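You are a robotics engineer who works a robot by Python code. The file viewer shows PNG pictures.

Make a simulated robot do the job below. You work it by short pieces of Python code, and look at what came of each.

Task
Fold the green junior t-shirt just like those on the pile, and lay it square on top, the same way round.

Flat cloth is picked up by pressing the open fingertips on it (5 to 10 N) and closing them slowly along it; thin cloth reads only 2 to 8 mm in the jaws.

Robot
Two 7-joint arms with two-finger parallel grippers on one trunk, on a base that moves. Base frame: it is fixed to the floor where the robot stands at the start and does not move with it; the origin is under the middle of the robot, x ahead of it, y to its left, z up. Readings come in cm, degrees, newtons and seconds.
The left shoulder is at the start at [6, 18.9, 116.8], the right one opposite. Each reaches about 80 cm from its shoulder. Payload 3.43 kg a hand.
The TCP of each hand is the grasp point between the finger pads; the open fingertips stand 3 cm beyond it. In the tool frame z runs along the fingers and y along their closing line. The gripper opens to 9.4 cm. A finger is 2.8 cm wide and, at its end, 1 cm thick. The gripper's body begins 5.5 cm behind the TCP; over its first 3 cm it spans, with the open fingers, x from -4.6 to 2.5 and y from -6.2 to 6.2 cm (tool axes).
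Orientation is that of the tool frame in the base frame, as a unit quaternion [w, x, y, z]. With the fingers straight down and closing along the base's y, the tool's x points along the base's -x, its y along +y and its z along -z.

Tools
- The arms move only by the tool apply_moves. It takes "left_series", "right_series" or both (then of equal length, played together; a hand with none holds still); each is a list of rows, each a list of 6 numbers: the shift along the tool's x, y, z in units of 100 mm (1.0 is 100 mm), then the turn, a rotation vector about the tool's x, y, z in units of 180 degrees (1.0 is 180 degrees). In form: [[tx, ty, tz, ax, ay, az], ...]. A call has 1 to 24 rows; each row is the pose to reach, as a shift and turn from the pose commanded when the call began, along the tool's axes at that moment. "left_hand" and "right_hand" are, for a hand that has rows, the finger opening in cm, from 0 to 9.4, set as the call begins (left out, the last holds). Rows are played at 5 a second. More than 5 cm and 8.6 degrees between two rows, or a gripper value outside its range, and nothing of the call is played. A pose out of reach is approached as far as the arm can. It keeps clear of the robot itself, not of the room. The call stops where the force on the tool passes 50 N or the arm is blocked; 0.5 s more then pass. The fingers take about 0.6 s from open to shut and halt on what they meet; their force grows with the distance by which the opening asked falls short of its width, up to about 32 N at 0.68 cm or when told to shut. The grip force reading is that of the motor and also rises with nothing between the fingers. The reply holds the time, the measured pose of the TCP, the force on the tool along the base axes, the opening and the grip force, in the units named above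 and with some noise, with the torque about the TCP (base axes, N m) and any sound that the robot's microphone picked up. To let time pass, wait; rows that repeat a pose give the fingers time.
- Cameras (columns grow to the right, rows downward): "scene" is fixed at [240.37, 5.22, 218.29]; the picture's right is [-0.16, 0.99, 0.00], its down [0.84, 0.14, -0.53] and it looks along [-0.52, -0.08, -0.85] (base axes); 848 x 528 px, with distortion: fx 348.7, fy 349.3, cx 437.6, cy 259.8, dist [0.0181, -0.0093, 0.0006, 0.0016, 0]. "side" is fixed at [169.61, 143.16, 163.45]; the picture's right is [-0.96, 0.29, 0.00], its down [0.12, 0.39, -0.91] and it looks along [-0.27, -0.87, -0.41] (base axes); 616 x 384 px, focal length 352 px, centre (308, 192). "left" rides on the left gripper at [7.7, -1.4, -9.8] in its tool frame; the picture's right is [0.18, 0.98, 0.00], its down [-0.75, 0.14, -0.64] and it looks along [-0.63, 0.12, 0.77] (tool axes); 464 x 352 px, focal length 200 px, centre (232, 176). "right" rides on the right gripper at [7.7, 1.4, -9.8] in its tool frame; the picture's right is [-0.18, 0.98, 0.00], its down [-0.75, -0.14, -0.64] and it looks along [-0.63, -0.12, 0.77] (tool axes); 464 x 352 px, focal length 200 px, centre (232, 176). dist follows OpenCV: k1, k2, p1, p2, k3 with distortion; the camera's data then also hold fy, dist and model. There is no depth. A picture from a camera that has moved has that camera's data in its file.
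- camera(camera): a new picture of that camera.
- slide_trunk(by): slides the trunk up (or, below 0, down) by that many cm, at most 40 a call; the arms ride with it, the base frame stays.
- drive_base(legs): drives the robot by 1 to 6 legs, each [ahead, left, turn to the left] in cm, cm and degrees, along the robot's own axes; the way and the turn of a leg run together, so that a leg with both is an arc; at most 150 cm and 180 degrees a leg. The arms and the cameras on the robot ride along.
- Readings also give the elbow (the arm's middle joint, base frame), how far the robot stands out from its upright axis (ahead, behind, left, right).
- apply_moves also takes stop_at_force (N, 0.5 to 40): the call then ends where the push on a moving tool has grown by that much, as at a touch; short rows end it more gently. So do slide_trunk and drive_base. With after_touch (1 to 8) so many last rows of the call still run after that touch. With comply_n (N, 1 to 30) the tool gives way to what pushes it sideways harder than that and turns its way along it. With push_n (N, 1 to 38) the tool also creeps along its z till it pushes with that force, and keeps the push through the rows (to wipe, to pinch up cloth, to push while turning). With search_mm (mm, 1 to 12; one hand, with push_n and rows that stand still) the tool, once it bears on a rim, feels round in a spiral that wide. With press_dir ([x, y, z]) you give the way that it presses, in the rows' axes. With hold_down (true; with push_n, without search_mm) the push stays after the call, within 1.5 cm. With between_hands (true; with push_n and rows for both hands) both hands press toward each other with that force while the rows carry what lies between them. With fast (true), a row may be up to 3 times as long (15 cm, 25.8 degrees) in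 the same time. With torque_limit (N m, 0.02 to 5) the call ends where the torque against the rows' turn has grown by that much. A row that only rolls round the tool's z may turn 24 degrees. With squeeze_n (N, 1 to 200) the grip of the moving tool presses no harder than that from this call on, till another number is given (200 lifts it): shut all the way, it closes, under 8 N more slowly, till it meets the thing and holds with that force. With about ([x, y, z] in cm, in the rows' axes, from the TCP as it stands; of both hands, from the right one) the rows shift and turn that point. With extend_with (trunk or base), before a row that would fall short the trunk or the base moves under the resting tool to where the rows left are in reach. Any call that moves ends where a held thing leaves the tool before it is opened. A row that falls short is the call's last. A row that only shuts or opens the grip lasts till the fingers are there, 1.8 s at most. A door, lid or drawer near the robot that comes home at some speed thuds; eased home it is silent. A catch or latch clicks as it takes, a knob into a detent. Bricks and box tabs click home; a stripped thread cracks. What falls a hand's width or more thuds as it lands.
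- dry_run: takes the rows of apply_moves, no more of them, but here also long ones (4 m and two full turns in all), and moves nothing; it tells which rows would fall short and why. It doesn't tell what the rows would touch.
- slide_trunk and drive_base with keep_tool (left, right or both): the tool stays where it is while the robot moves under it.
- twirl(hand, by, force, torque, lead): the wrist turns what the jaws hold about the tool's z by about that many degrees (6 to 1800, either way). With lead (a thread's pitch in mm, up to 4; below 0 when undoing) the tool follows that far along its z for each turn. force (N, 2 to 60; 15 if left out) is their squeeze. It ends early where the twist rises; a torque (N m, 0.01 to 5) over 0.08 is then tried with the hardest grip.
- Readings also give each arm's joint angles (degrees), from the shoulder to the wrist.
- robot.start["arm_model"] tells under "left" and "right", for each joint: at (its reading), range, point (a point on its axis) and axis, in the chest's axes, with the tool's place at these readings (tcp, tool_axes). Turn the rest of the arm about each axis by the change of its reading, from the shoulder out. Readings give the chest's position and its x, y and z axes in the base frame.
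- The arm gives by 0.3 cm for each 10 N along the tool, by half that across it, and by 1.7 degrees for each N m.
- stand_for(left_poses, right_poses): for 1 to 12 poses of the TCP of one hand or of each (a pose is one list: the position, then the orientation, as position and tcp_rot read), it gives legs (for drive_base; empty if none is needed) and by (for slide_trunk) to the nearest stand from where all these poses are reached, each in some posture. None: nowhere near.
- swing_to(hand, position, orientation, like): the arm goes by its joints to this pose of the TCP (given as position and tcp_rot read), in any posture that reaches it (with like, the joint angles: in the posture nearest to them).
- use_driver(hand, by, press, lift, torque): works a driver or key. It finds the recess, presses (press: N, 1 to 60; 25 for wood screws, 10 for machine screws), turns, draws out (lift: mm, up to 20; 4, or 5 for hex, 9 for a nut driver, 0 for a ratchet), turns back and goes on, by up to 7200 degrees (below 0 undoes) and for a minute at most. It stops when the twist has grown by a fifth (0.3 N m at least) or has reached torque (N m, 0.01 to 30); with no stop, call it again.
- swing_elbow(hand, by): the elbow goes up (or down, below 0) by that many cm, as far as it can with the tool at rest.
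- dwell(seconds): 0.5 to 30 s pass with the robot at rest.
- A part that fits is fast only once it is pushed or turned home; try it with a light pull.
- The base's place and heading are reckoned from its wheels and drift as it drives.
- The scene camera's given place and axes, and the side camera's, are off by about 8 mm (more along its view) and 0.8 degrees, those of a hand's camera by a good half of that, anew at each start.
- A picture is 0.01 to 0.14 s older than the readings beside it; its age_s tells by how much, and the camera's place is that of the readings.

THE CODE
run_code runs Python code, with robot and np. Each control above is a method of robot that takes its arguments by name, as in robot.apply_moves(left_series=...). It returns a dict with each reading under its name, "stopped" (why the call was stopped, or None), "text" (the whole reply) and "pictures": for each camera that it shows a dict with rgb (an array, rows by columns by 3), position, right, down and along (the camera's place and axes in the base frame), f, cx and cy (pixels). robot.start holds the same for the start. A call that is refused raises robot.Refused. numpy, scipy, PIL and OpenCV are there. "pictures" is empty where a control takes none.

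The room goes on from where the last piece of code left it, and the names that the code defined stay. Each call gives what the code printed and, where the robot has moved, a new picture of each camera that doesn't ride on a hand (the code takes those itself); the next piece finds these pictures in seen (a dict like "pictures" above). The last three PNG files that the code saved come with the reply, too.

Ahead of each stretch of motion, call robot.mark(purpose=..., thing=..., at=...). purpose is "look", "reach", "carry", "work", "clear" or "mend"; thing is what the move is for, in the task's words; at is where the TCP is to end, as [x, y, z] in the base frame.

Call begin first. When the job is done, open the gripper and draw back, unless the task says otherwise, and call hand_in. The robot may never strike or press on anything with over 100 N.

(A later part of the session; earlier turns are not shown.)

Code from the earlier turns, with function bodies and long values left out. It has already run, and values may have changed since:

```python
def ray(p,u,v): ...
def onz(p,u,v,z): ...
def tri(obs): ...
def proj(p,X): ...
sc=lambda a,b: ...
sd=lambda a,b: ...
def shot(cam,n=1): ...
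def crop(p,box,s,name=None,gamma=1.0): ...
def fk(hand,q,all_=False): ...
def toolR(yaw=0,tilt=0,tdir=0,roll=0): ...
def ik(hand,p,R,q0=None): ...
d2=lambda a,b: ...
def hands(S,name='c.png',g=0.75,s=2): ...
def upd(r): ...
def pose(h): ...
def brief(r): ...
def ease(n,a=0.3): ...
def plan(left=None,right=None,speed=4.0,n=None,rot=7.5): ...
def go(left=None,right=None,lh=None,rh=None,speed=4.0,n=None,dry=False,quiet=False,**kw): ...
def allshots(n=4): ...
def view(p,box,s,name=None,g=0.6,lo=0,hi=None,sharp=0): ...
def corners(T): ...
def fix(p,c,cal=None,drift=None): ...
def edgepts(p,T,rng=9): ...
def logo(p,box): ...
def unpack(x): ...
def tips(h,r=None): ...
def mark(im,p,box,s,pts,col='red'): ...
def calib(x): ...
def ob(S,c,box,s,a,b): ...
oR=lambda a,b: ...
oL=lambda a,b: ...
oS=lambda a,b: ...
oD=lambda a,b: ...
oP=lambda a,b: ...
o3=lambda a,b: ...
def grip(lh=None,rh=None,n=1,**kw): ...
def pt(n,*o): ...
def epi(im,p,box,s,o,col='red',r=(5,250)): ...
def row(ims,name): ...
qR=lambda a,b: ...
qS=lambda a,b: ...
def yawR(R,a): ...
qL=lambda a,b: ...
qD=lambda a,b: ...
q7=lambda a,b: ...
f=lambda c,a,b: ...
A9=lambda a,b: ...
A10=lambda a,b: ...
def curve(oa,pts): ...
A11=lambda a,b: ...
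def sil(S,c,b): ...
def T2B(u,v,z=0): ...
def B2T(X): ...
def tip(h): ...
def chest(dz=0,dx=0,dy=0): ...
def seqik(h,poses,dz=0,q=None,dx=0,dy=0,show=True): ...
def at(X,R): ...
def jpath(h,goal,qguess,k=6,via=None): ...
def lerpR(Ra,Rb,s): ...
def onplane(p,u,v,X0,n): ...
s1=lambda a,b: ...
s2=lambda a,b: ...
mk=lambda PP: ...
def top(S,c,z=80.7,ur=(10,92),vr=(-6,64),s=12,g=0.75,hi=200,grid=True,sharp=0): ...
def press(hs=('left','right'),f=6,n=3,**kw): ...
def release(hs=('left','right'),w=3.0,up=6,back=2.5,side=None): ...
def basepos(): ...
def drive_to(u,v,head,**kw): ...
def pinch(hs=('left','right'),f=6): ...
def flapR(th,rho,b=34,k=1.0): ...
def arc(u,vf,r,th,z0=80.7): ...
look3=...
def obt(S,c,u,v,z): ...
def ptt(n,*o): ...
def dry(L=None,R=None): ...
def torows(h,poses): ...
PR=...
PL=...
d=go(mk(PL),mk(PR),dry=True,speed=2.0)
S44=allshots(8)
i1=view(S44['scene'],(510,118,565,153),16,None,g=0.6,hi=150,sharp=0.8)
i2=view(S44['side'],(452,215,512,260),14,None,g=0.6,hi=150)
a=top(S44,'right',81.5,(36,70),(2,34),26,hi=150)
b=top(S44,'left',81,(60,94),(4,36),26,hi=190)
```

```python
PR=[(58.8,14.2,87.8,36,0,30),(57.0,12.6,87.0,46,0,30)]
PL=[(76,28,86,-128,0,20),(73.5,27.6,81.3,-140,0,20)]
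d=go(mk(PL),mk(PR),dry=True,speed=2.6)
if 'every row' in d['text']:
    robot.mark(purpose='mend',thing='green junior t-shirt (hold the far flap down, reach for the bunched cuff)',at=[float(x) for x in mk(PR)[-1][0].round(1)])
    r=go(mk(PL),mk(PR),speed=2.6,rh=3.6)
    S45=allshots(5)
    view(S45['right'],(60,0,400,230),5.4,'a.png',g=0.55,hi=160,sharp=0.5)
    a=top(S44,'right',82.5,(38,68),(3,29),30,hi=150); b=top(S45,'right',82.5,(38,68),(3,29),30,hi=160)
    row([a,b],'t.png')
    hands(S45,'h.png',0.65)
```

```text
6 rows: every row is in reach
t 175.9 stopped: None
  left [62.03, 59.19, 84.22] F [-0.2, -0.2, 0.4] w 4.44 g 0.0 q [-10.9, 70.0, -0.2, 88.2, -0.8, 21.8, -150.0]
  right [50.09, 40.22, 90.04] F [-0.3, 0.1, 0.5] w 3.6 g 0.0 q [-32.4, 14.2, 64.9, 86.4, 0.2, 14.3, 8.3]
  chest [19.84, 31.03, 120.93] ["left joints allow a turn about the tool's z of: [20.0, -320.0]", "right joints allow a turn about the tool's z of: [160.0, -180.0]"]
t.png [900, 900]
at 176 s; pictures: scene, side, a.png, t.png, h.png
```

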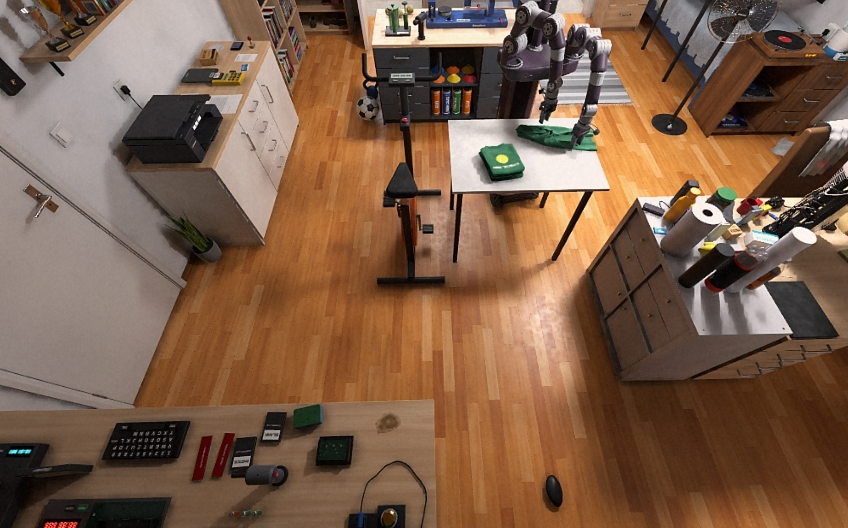

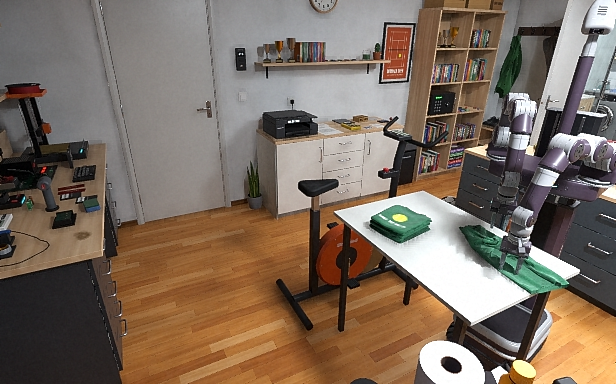

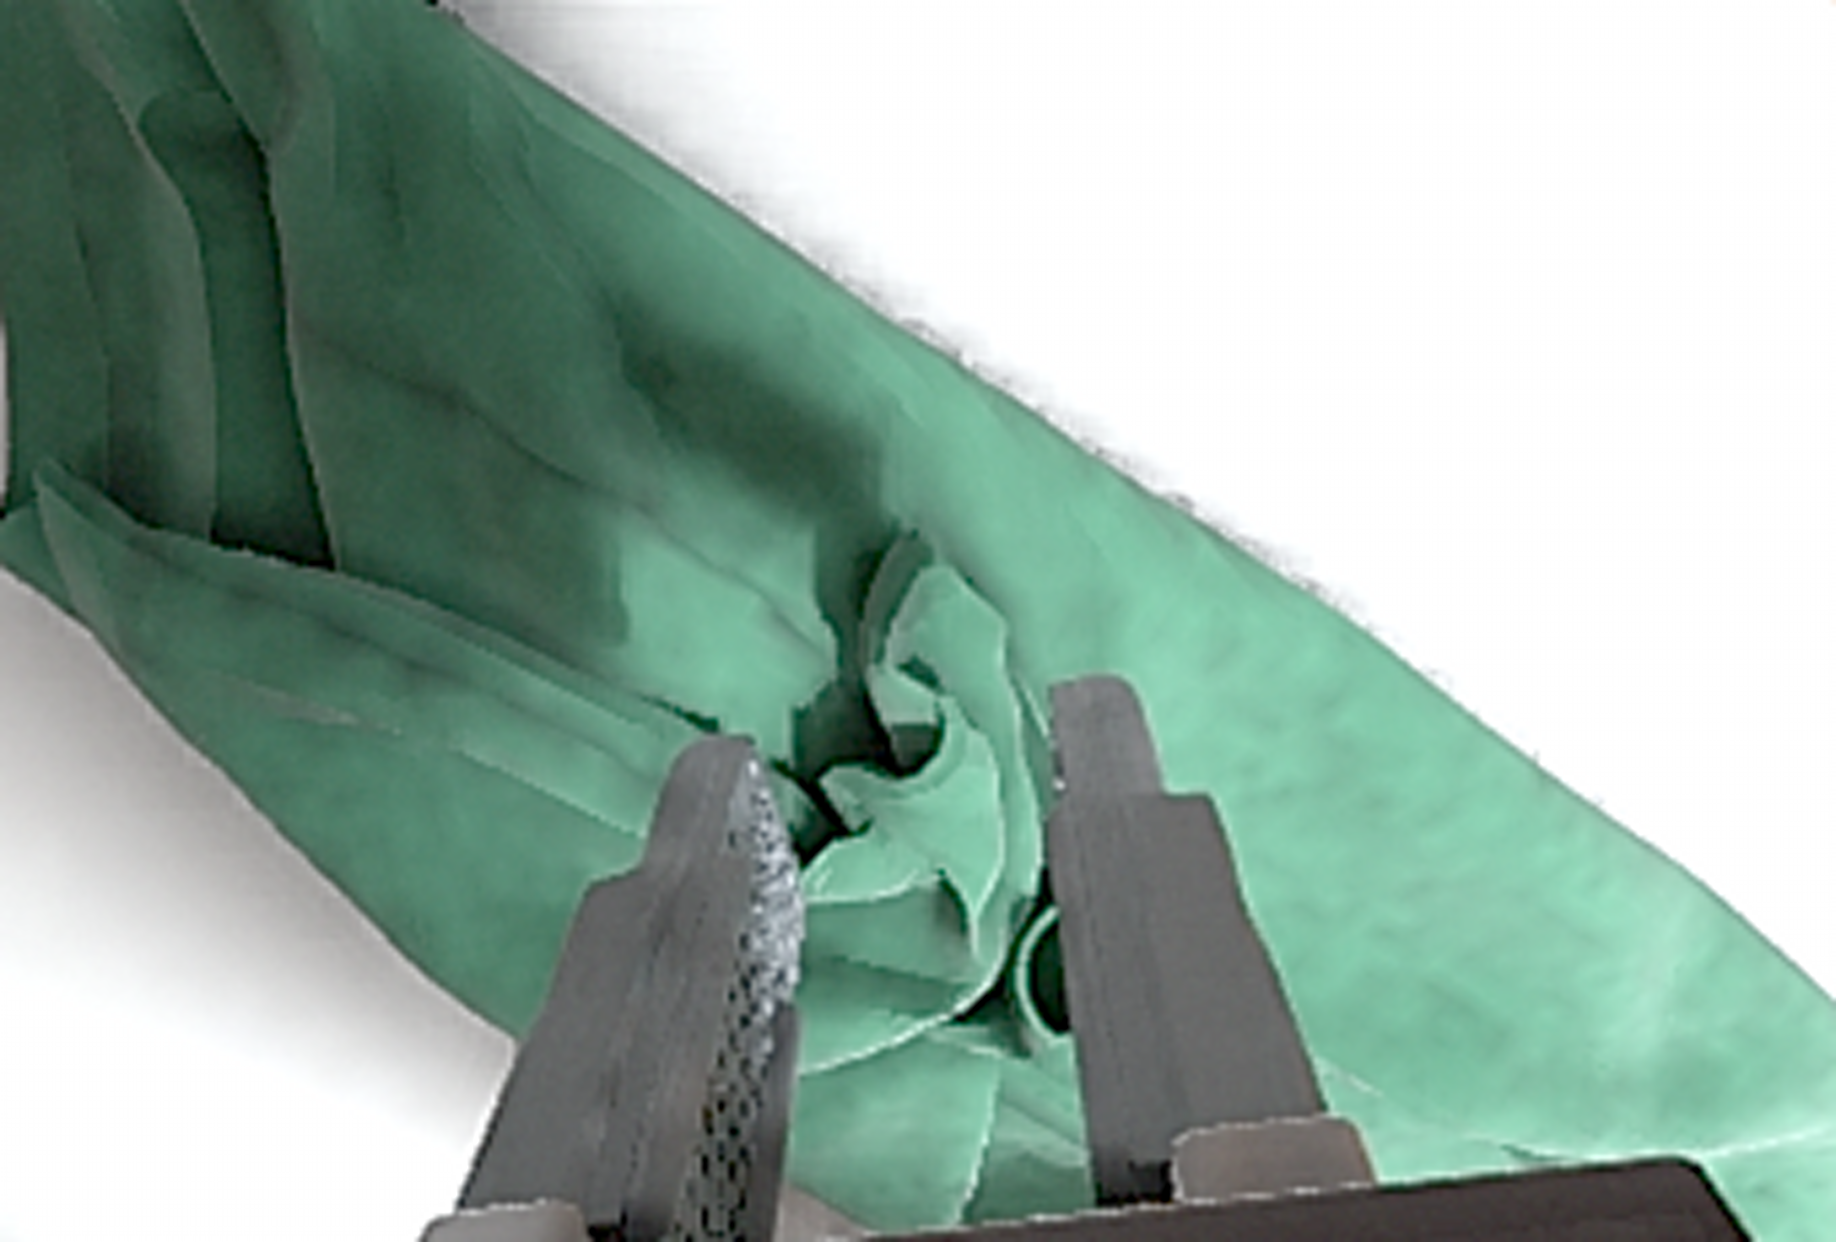

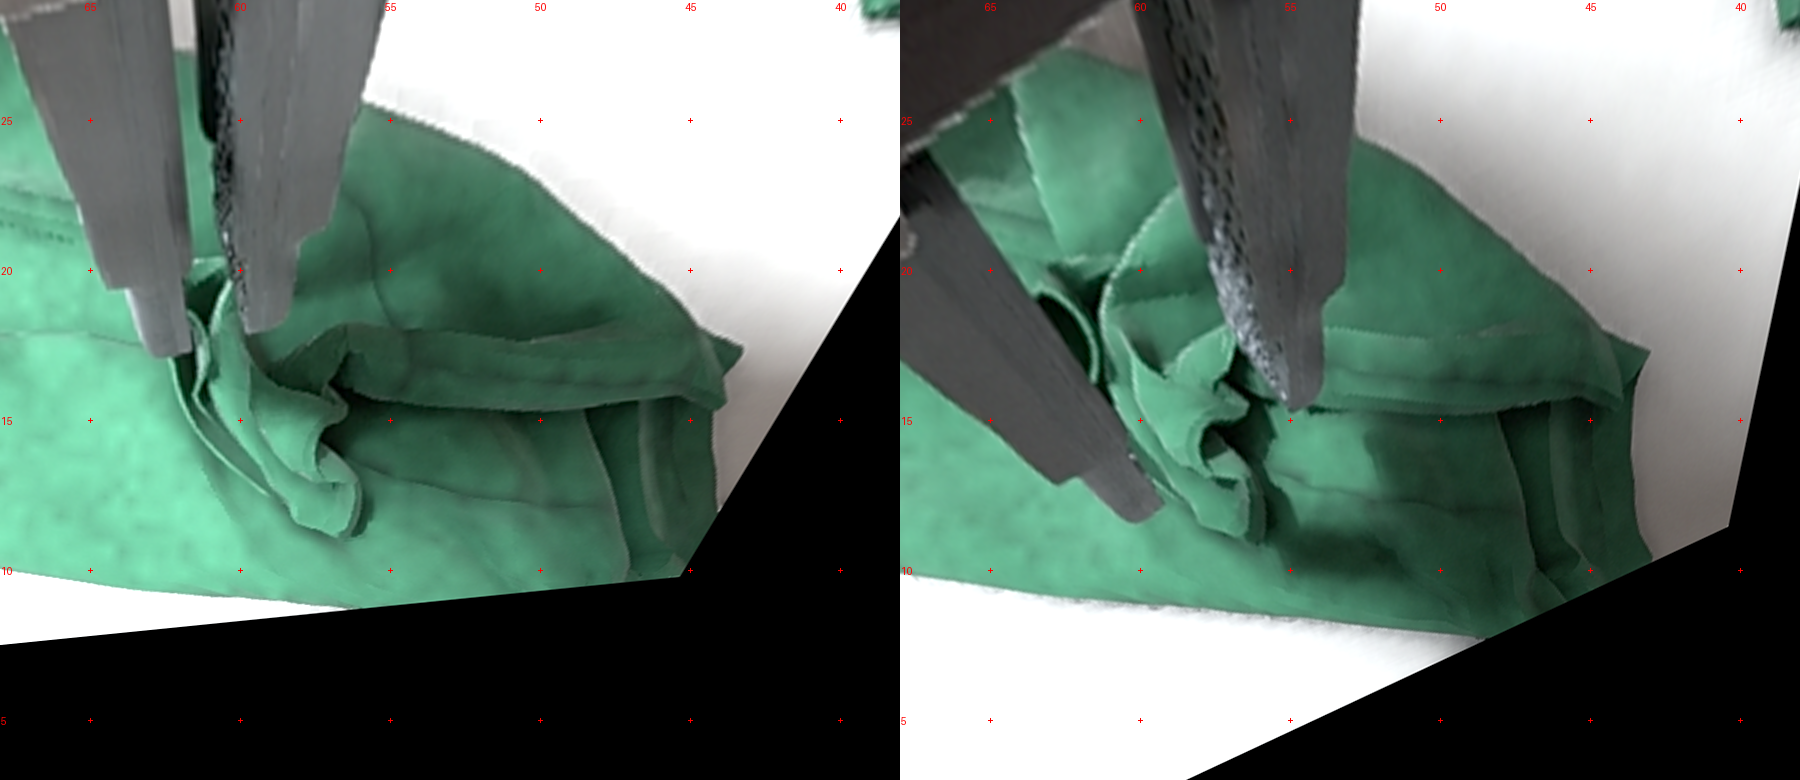

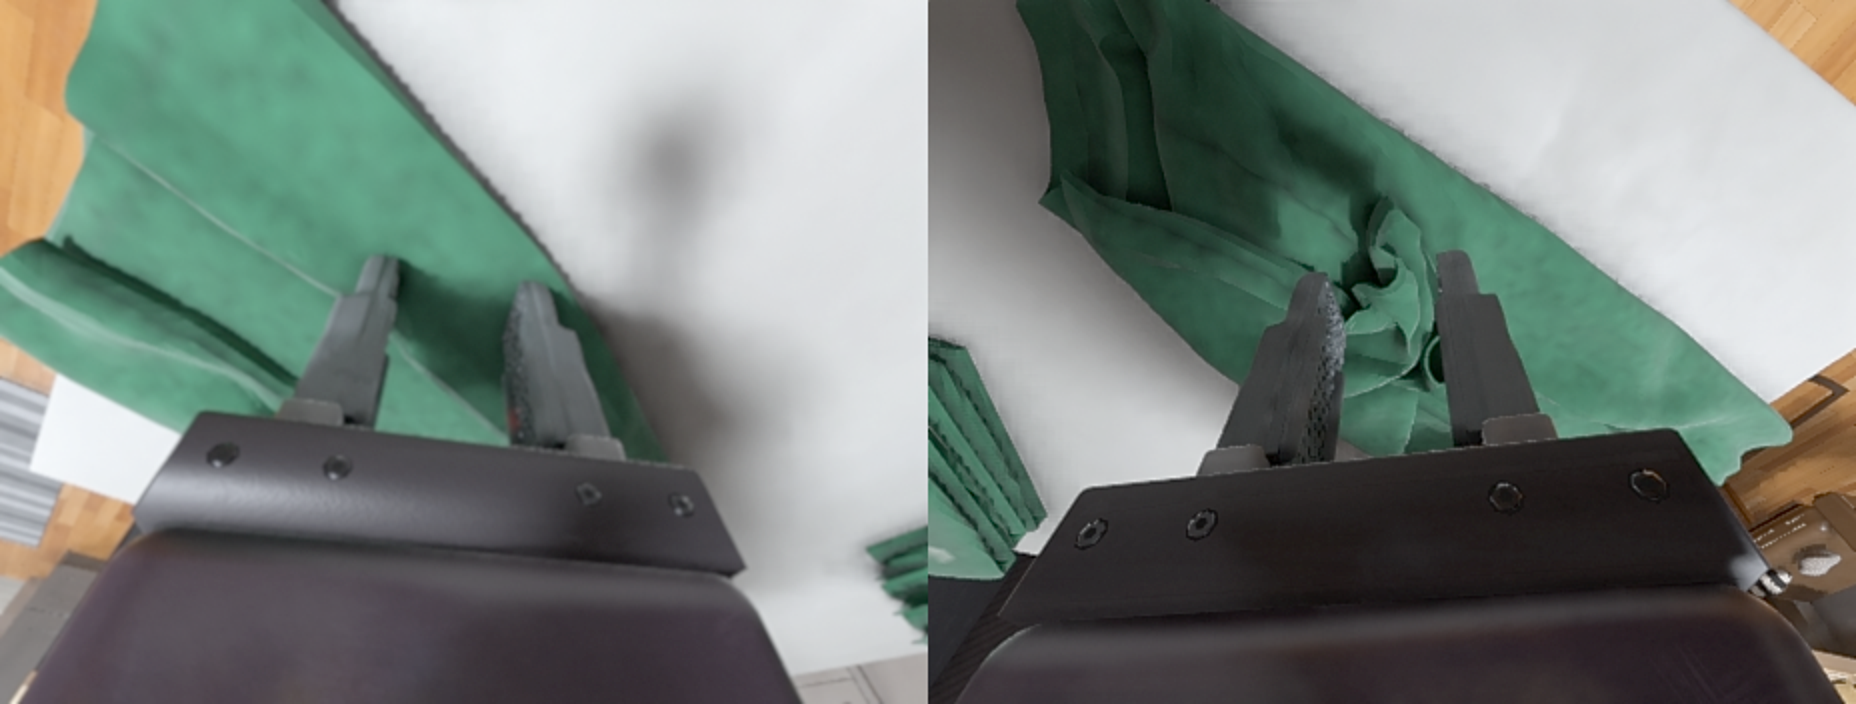

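```python
PR=[(57.7,12.5,84.0,52,0,30),(58.0,12.5,81.4,54,0,30)]
PL=[(73.5,27.5,81.1,-140,0,20),(73.5,27.4,80.9,-140,0,20)]
d=go(mk(PL),mk(PR),dry=True,speed=1.8)
if 'every row' in d['text']:
    robot.mark(purpose='mend',thing='green junior t-shirt (pinch the far cuff)',at=[float(x) for x in mk(PR)[-1][0].round(1)])
    r=go(mk(PL),mk(PR),speed=1.8,rh=3.0,quiet=True)
    r=press(('left','right'),3,7)
    S46=allshots(2)
    view(S46['right'],(100,30,360,200),5,'a.png',g=0.55,hi=160,sharp=0.5)
```

```text
4 rows: every row is in reach
t 179.0 stopped: None
  left [61.78, 59.02, 83.77] F [0.5, 0.5, 2.8] w 4.44 g 0.0 q [-11.0, 70.3, 0.2, 88.3, -0.8, 20.9, -149.8]
  right [49.85, 41.23, 84.17] F [-0.6, 0.0, 1.4] w 3.0 g 0.0 q [-33.9, 27.1, 65.9, 76.9, -0.1, 10.2, 1.7]
  chest [19.82, 31.03, 120.93] ["left joints allow a turn about the tool's z of: [20.0, -320.0]", "right joints allow a turn about the tool's z of: [170.0, -170.0]"]
  tips [('left', array([73.4, 27.4]), np.float64(80.77)), ('right', array([58. , 12.5]), np.float64(81.17))]
at 179 s; pictures: scene, side, a.png
```

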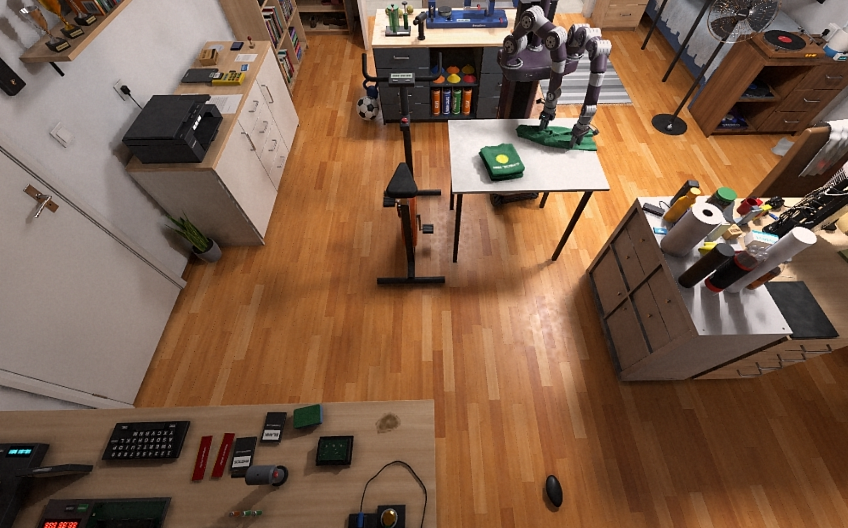

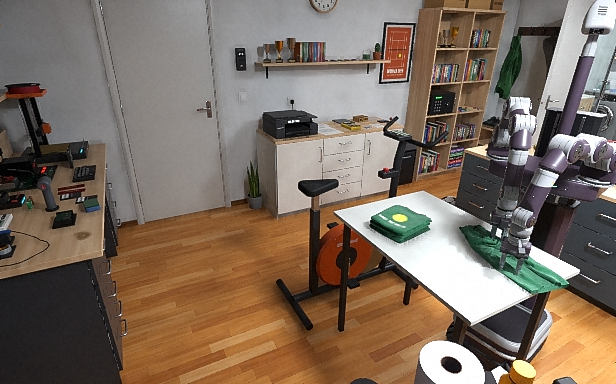

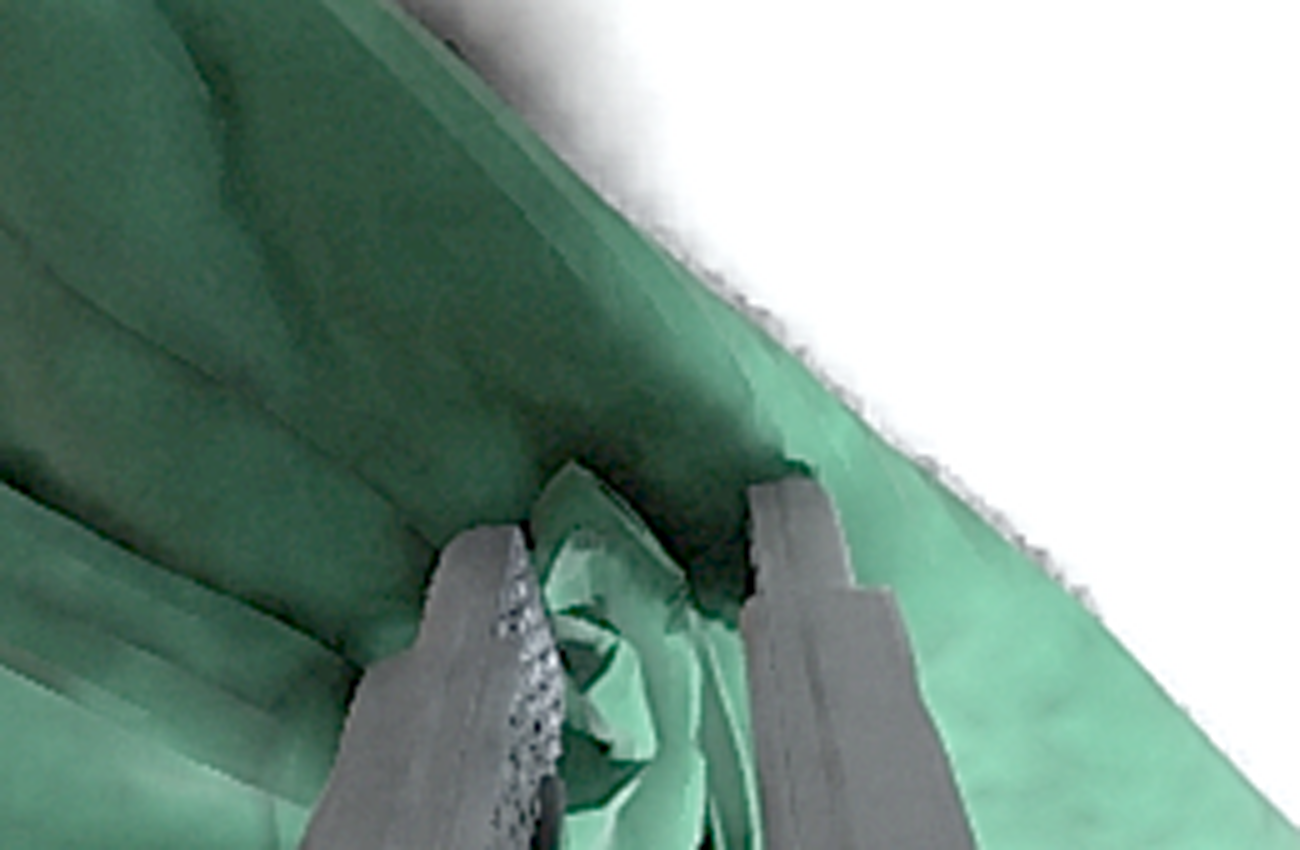

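```python
r=grip(rh=0,n=1,squeeze_n=30)
PR=[(56.8,14.3,87,60,-2,45),(54.6,20.8,91.5,78,-5,40),(52.6,27.5,92.6,98,-5,34),(51.5,32.0,90.6,112,0,31)]
d=go(None,mk(PR),dry=True,speed=2.6)
if 'every row' in d['text'] and r['right_width']>0.12:
    robot.mark(purpose='mend',thing='green junior t-shirt (raise the far sleeve to unroll the shoulder)',at=[float(x) for x in mk(PR)[-1][0].round(1)])
    r=go(None,mk(PR),speed=2.6)
S47=allshots(4); look3(S47)
```

```text
t 179.7 stopped: None
  left [61.78, 59.02, 83.77] F [0.3, 0.5, 2.9] w 4.44 g 0.0 q [-11.0, 70.3, 0.2, 88.3, -0.8, 20.9, -149.8]
  right [49.83, 41.23, 84.18] F [0.0, 0.2, 1.6] w 0.57 g 31.7 q [-33.9, 27.1, 65.9, 77.0, 0.3, 10.2, 1.3]
  chest [19.83, 31.03, 120.93] ["right joints allow a turn about the tool's z of: [170.0, -170.0]"]
12 rows: every row is in reach
t 182.6 stopped: None
  left [61.78, 59.0, 83.78] F [0.7, -0.5, 3.1] w 4.41 g 0.0 q [-11.0, 70.2, 0.2, 88.5, -0.8, 20.8, -149.8]
  right [70.11, 38.14, 93.71] F [-1.1, 0.8, -0.1] w 0.54 g 32.4 q [-9.1, 32.7, 46.1, 64.7, 0.0, 36.0, -81.0]
  chest [19.91, 31.0, 120.95] ["right joints allow a turn about the tool's z of: [250.0, -90.0]"]
b.png [1045, 780]
t2.png [871, 871]
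at 183 s; pictures: scene, side, h.png, b.png, t2.png
```

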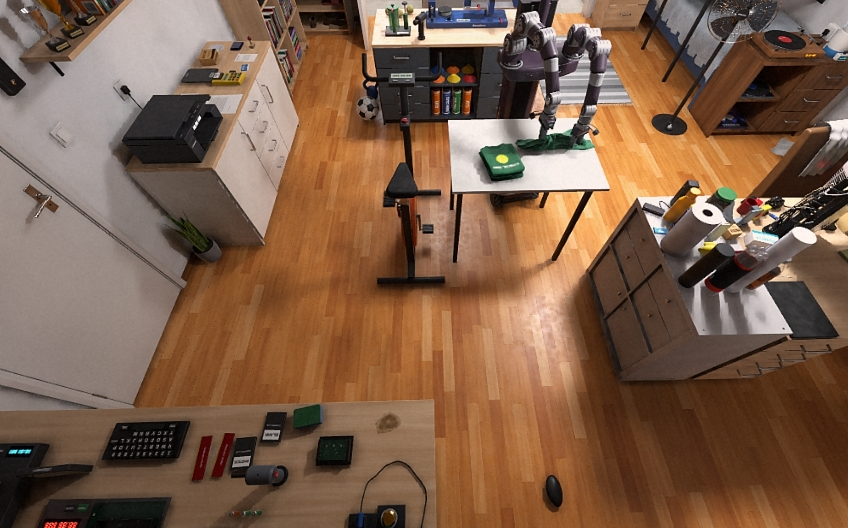

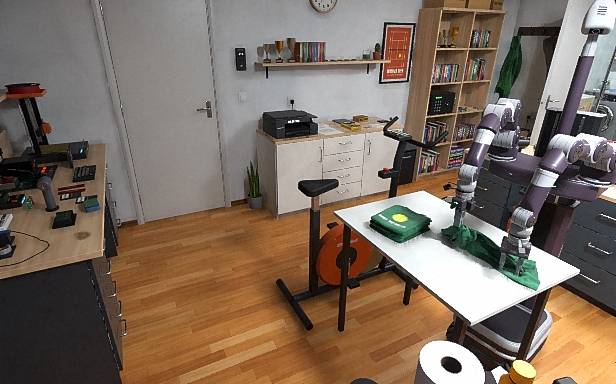

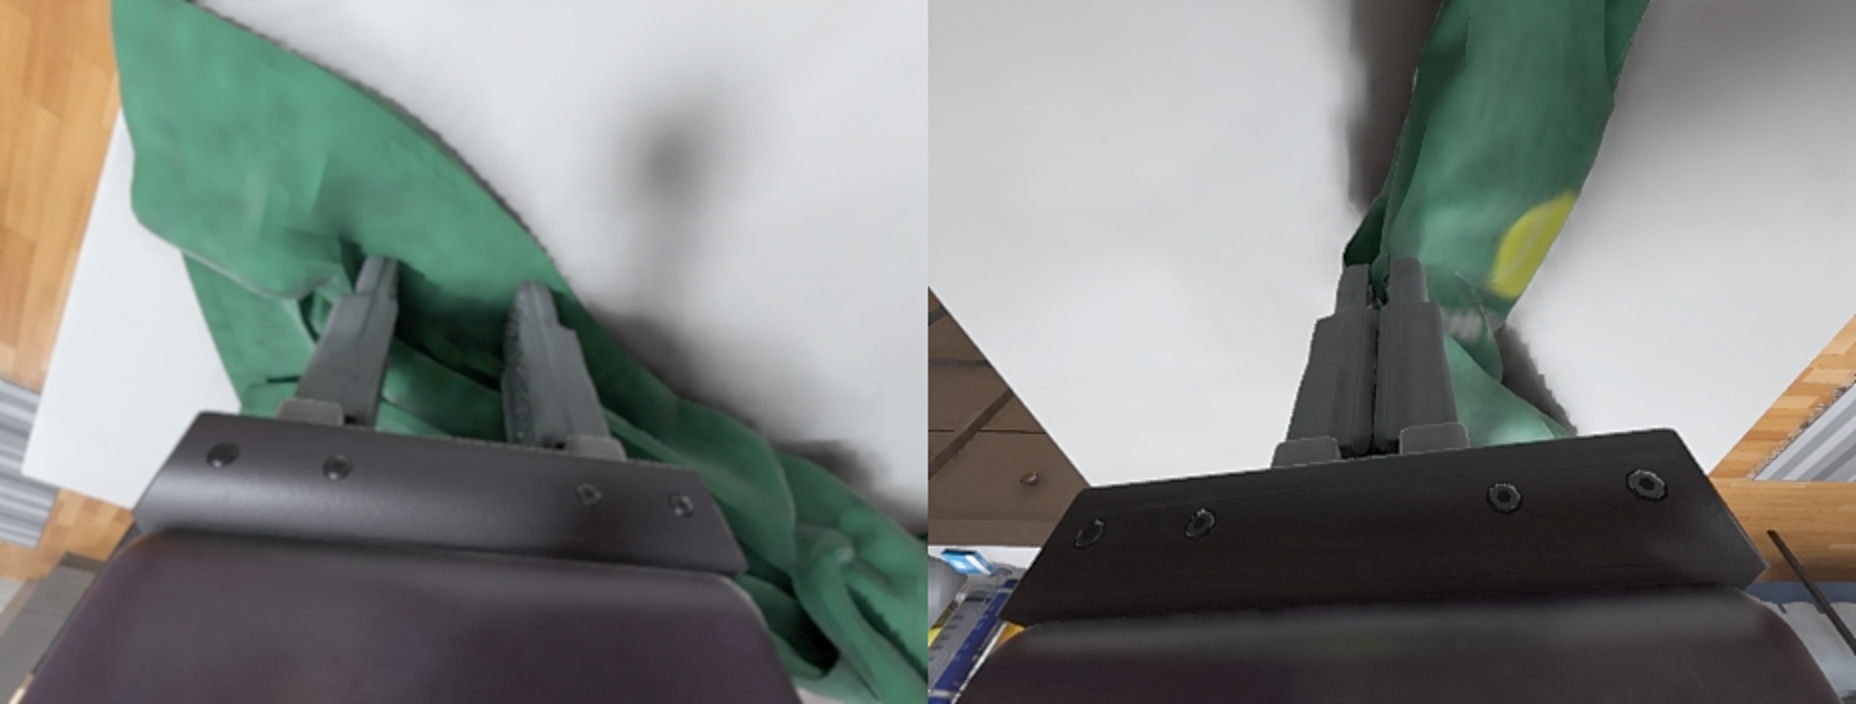

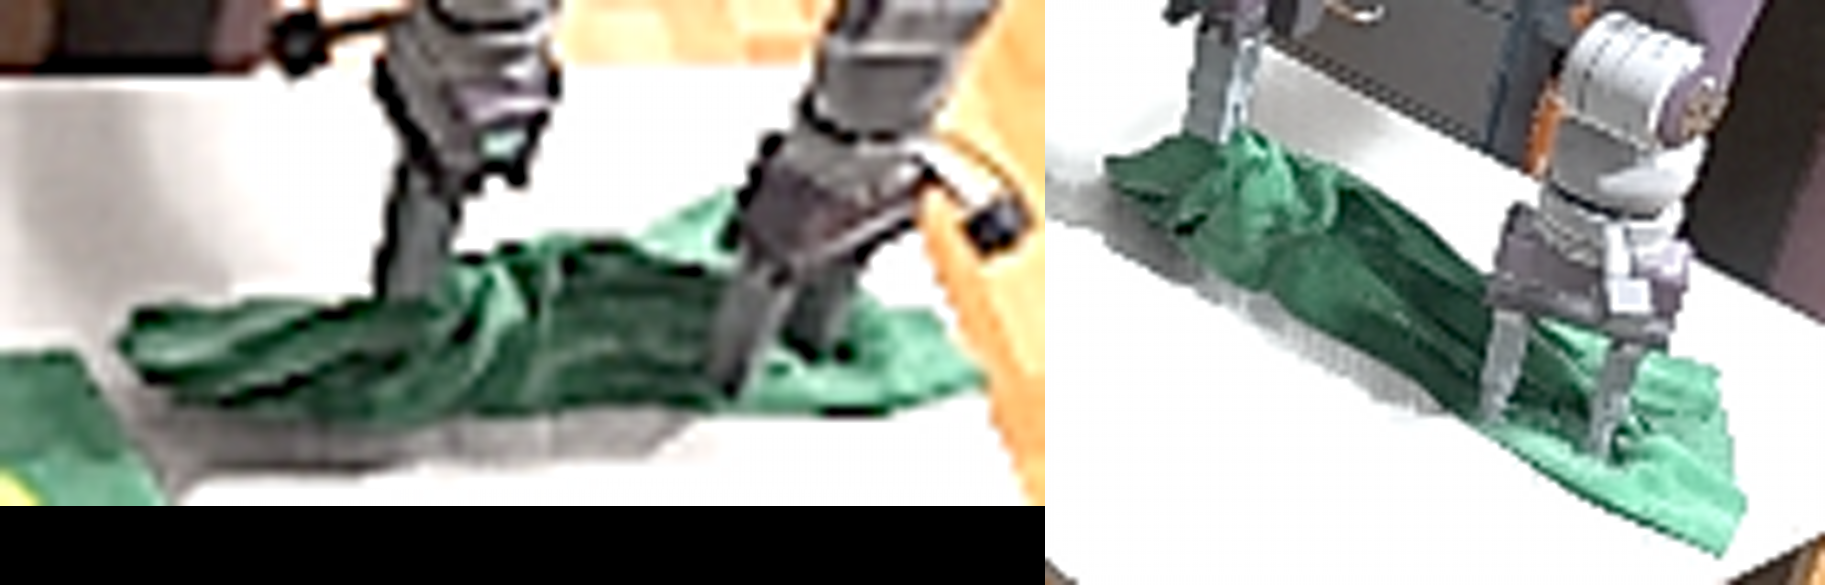

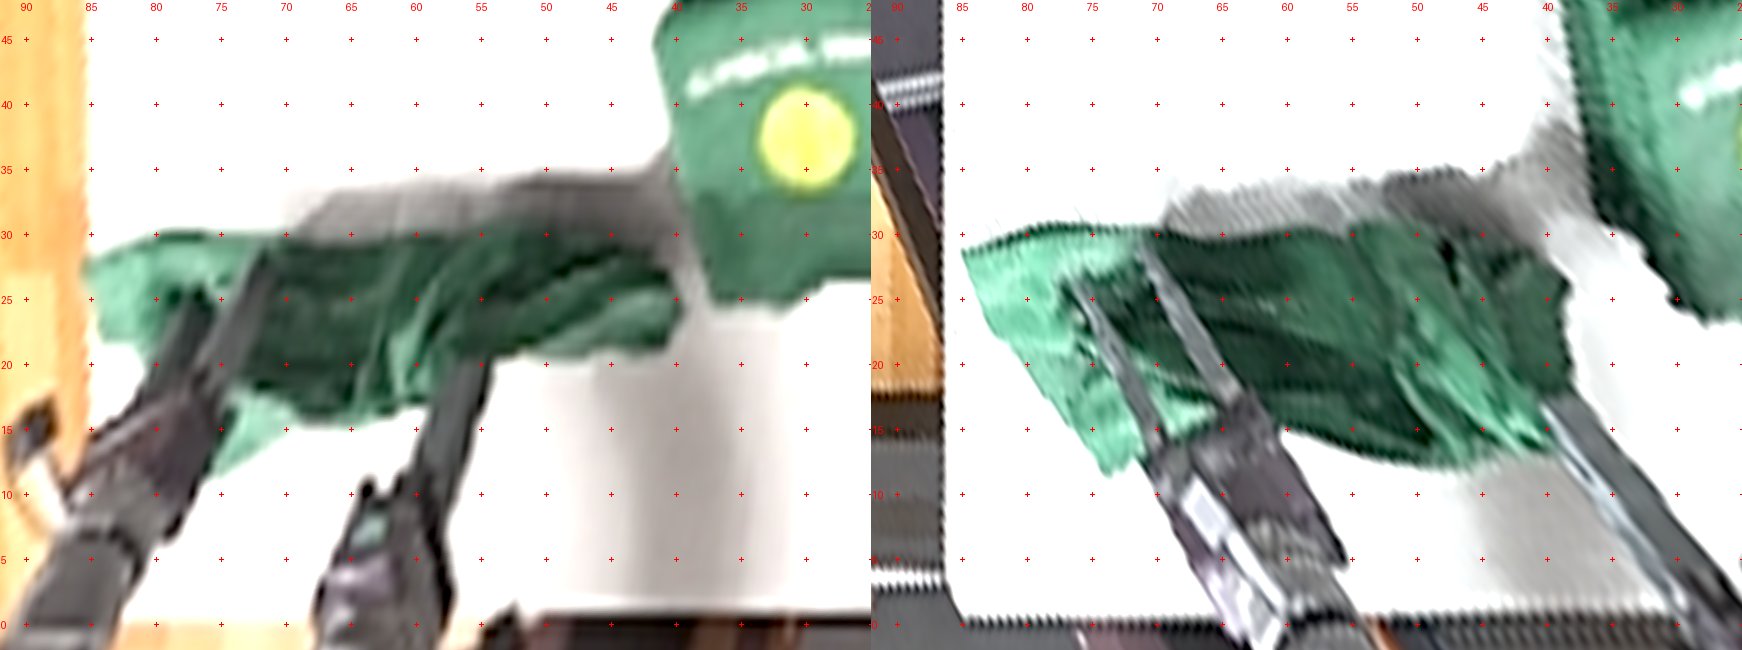

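```python
PR=[(52.6,26.5,90.0,98,-3,34),(54.6,20.0,87.5,78,-3,40),(56.6,14.8,84.6,62,-2,45),(57.8,11.6,82.4,54,0,45)]
d=go(None,mk(PR),dry=True,speed=2.4)
if 'every row' in d['text']:
    robot.mark(purpose='mend',thing='green junior t-shirt (lay the lifted near side back down)',at=[float(x) for x in mk(PR)[-1][0].round(1)])
    r=go(None,mk(PR),speed=2.4)
S48=allshots(4); look3(S48)
```

```text
12 rows: every row is in reach
t 185.5 stopped: None
  left [61.78, 59.03, 83.75] F [-0.3, -0.8, 3.4] w 4.44 g 0.0 q [-11.0, 69.6, 0.1, 88.8, -0.7, 21.1, -149.9]
  right [48.88, 40.87, 85.39] F [-0.2, 0.1, 0.8] w 0.51 g 31.7 q [-35.1, 23.5, 64.9, 81.9, -0.7, 10.1, 3.0]
  chest [19.84, 31.03, 120.48] ["right joints allow a turn about the tool's z of: [170.0, -330.0]"]
b.png [1045, 780]
t2.png [871, 871]
at 185 s; pictures: scene, side, h.png, b.png, t2.png
```

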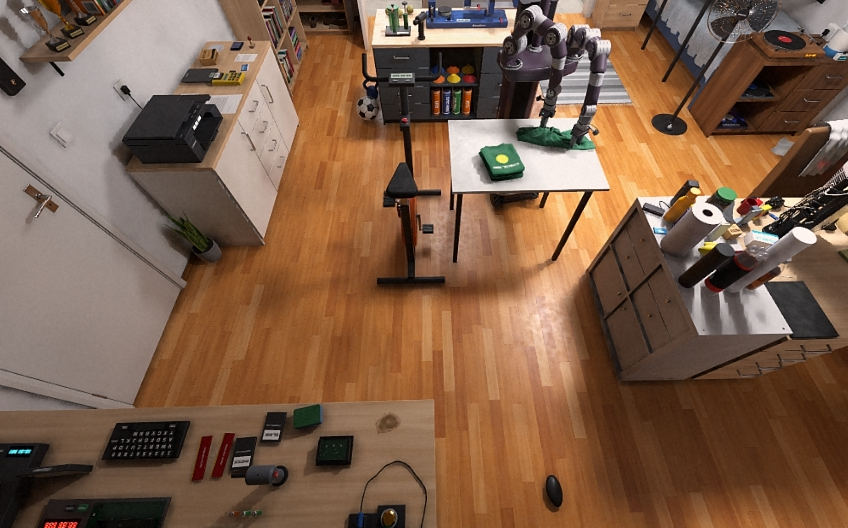

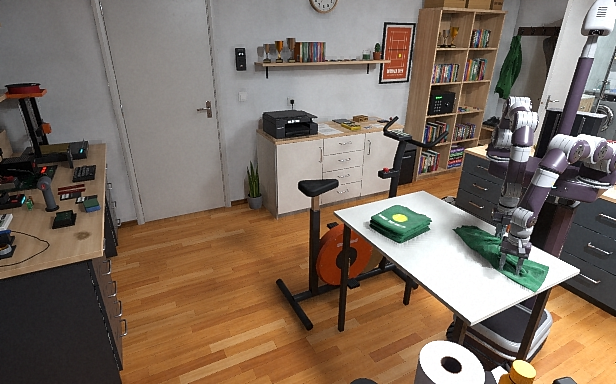

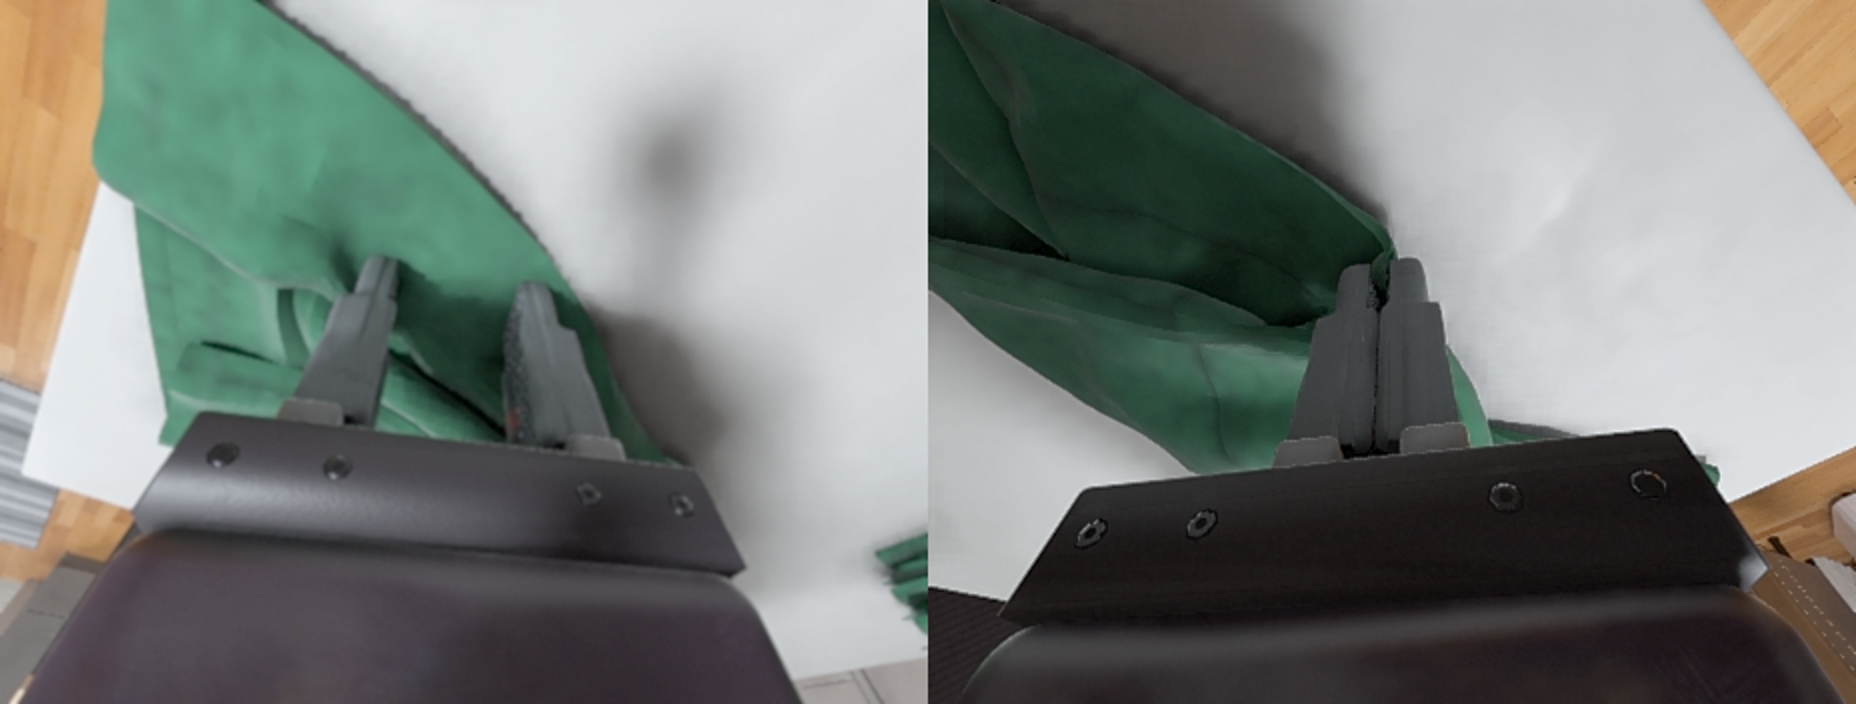

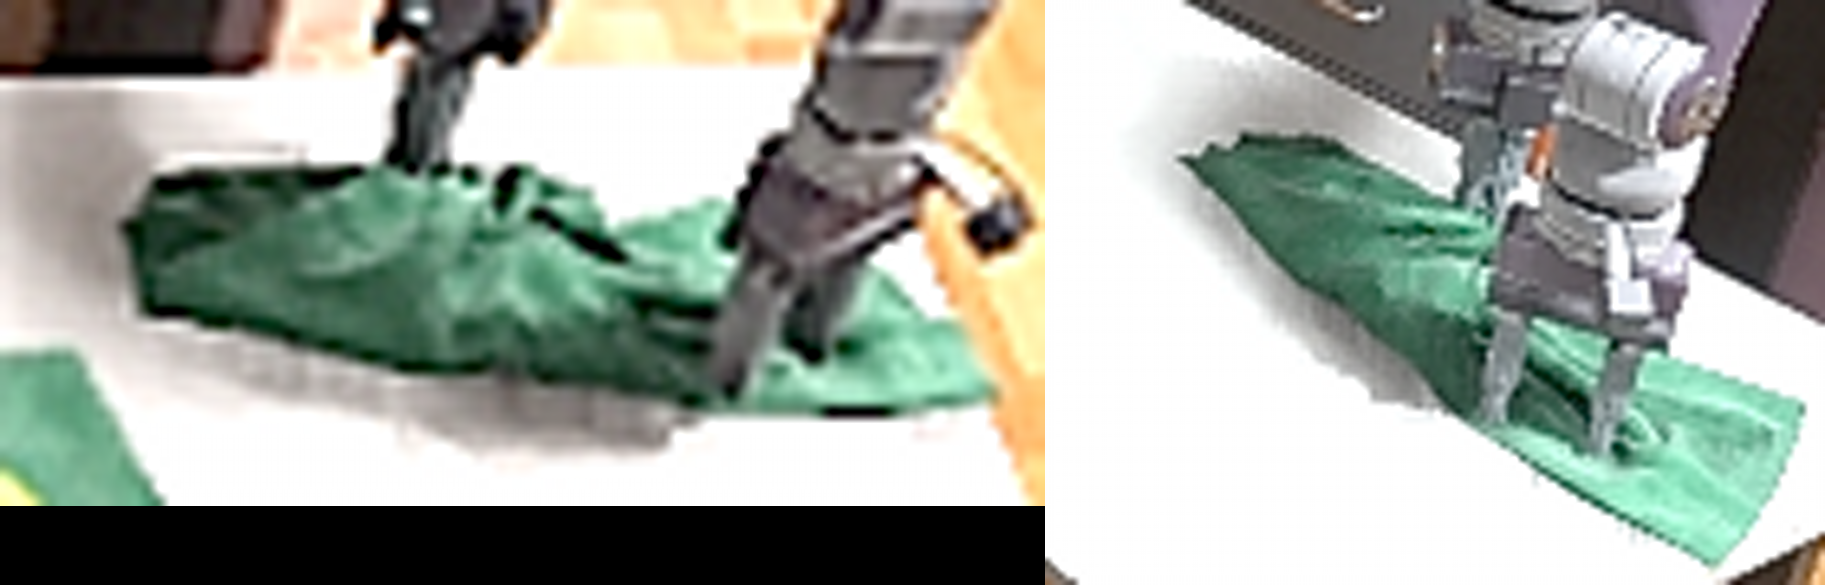

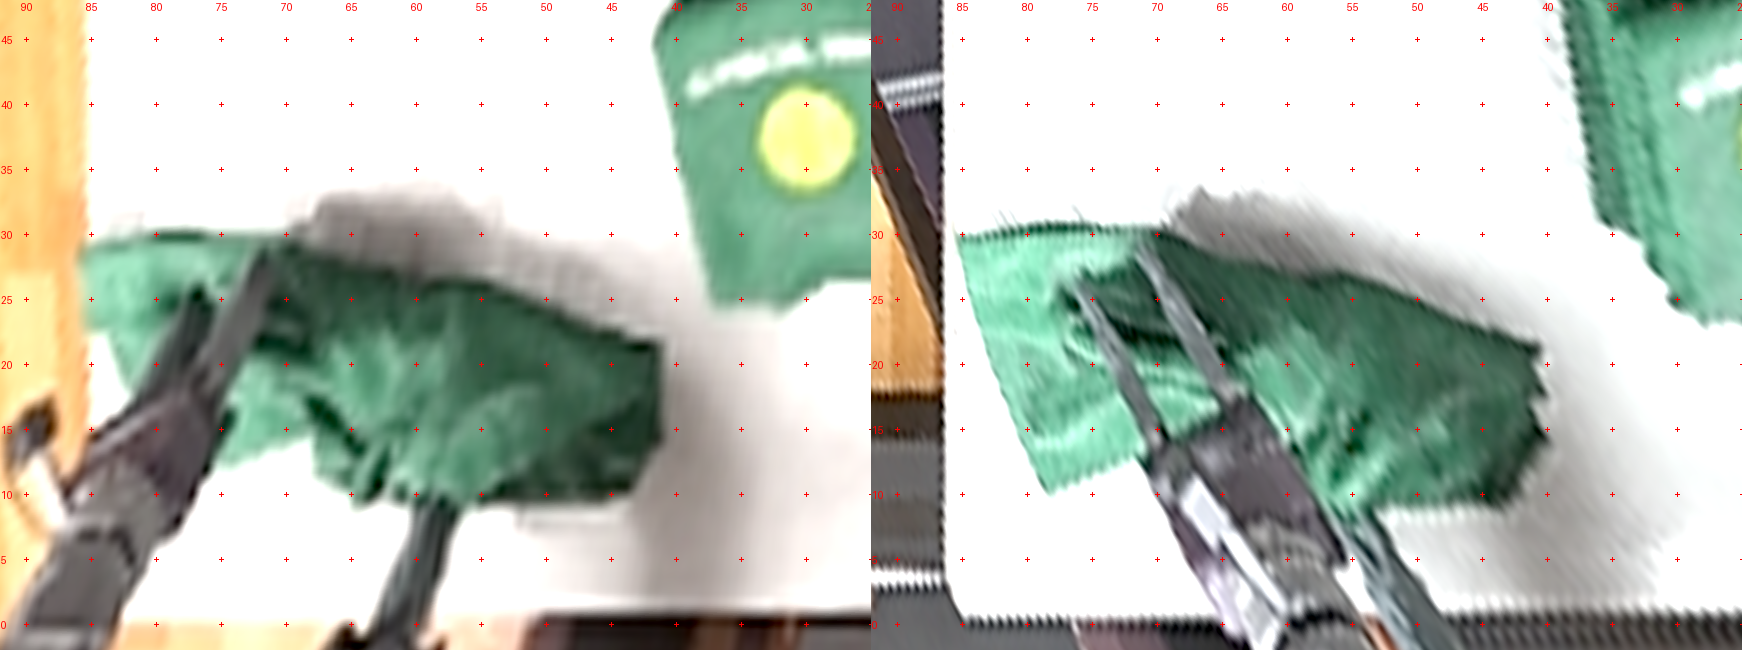

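```python
PL=[(73.7,26.8,84.5,-140,0,20),(75.5,20,86.5,-136,0,20),(76.8,14.6,84.0,-132,0,20)]
d=go(mk(PL),None,dry=True,speed=2.8)
if 'every row' in d['text']:
    robot.mark(purpose='mend',thing='green junior t-shirt (reach for the near hem corner to pull the ruck out)',at=[float(x) for x in mk(PL)[-1][0].round(1)])
    r=go(mk(PL),None,speed=2.8,lh=1.5)
S49=allshots(4); look3(S49)
top(S49,'left',81,(55,92),(2,36),26,hi=190).save('b.png')
```

```text
8 rows: every row is in reach
t 187.6 stopped: None
  left [48.6, 60.26, 87.03] F [-0.1, -0.1, 0.2] w 1.53 g 0.0 q [-4.2, 49.1, 15.5, 114.3, 10.3, 1.5, -159.8]
  right [48.9, 40.88, 85.4] F [0.0, -0.1, 0.7] w 0.51 g 31.8 q [-35.0, 23.5, 64.9, 81.9, -0.6, 10.1, 2.9]
  chest [19.81, 31.05, 120.48] ["left joints allow a turn about the tool's z of: [20.0, -360.0]"]
b.png [1045, 780]
t2.png [871, 871]
at 188 s; pictures: scene, side, h.png, t2.png, b.png
```

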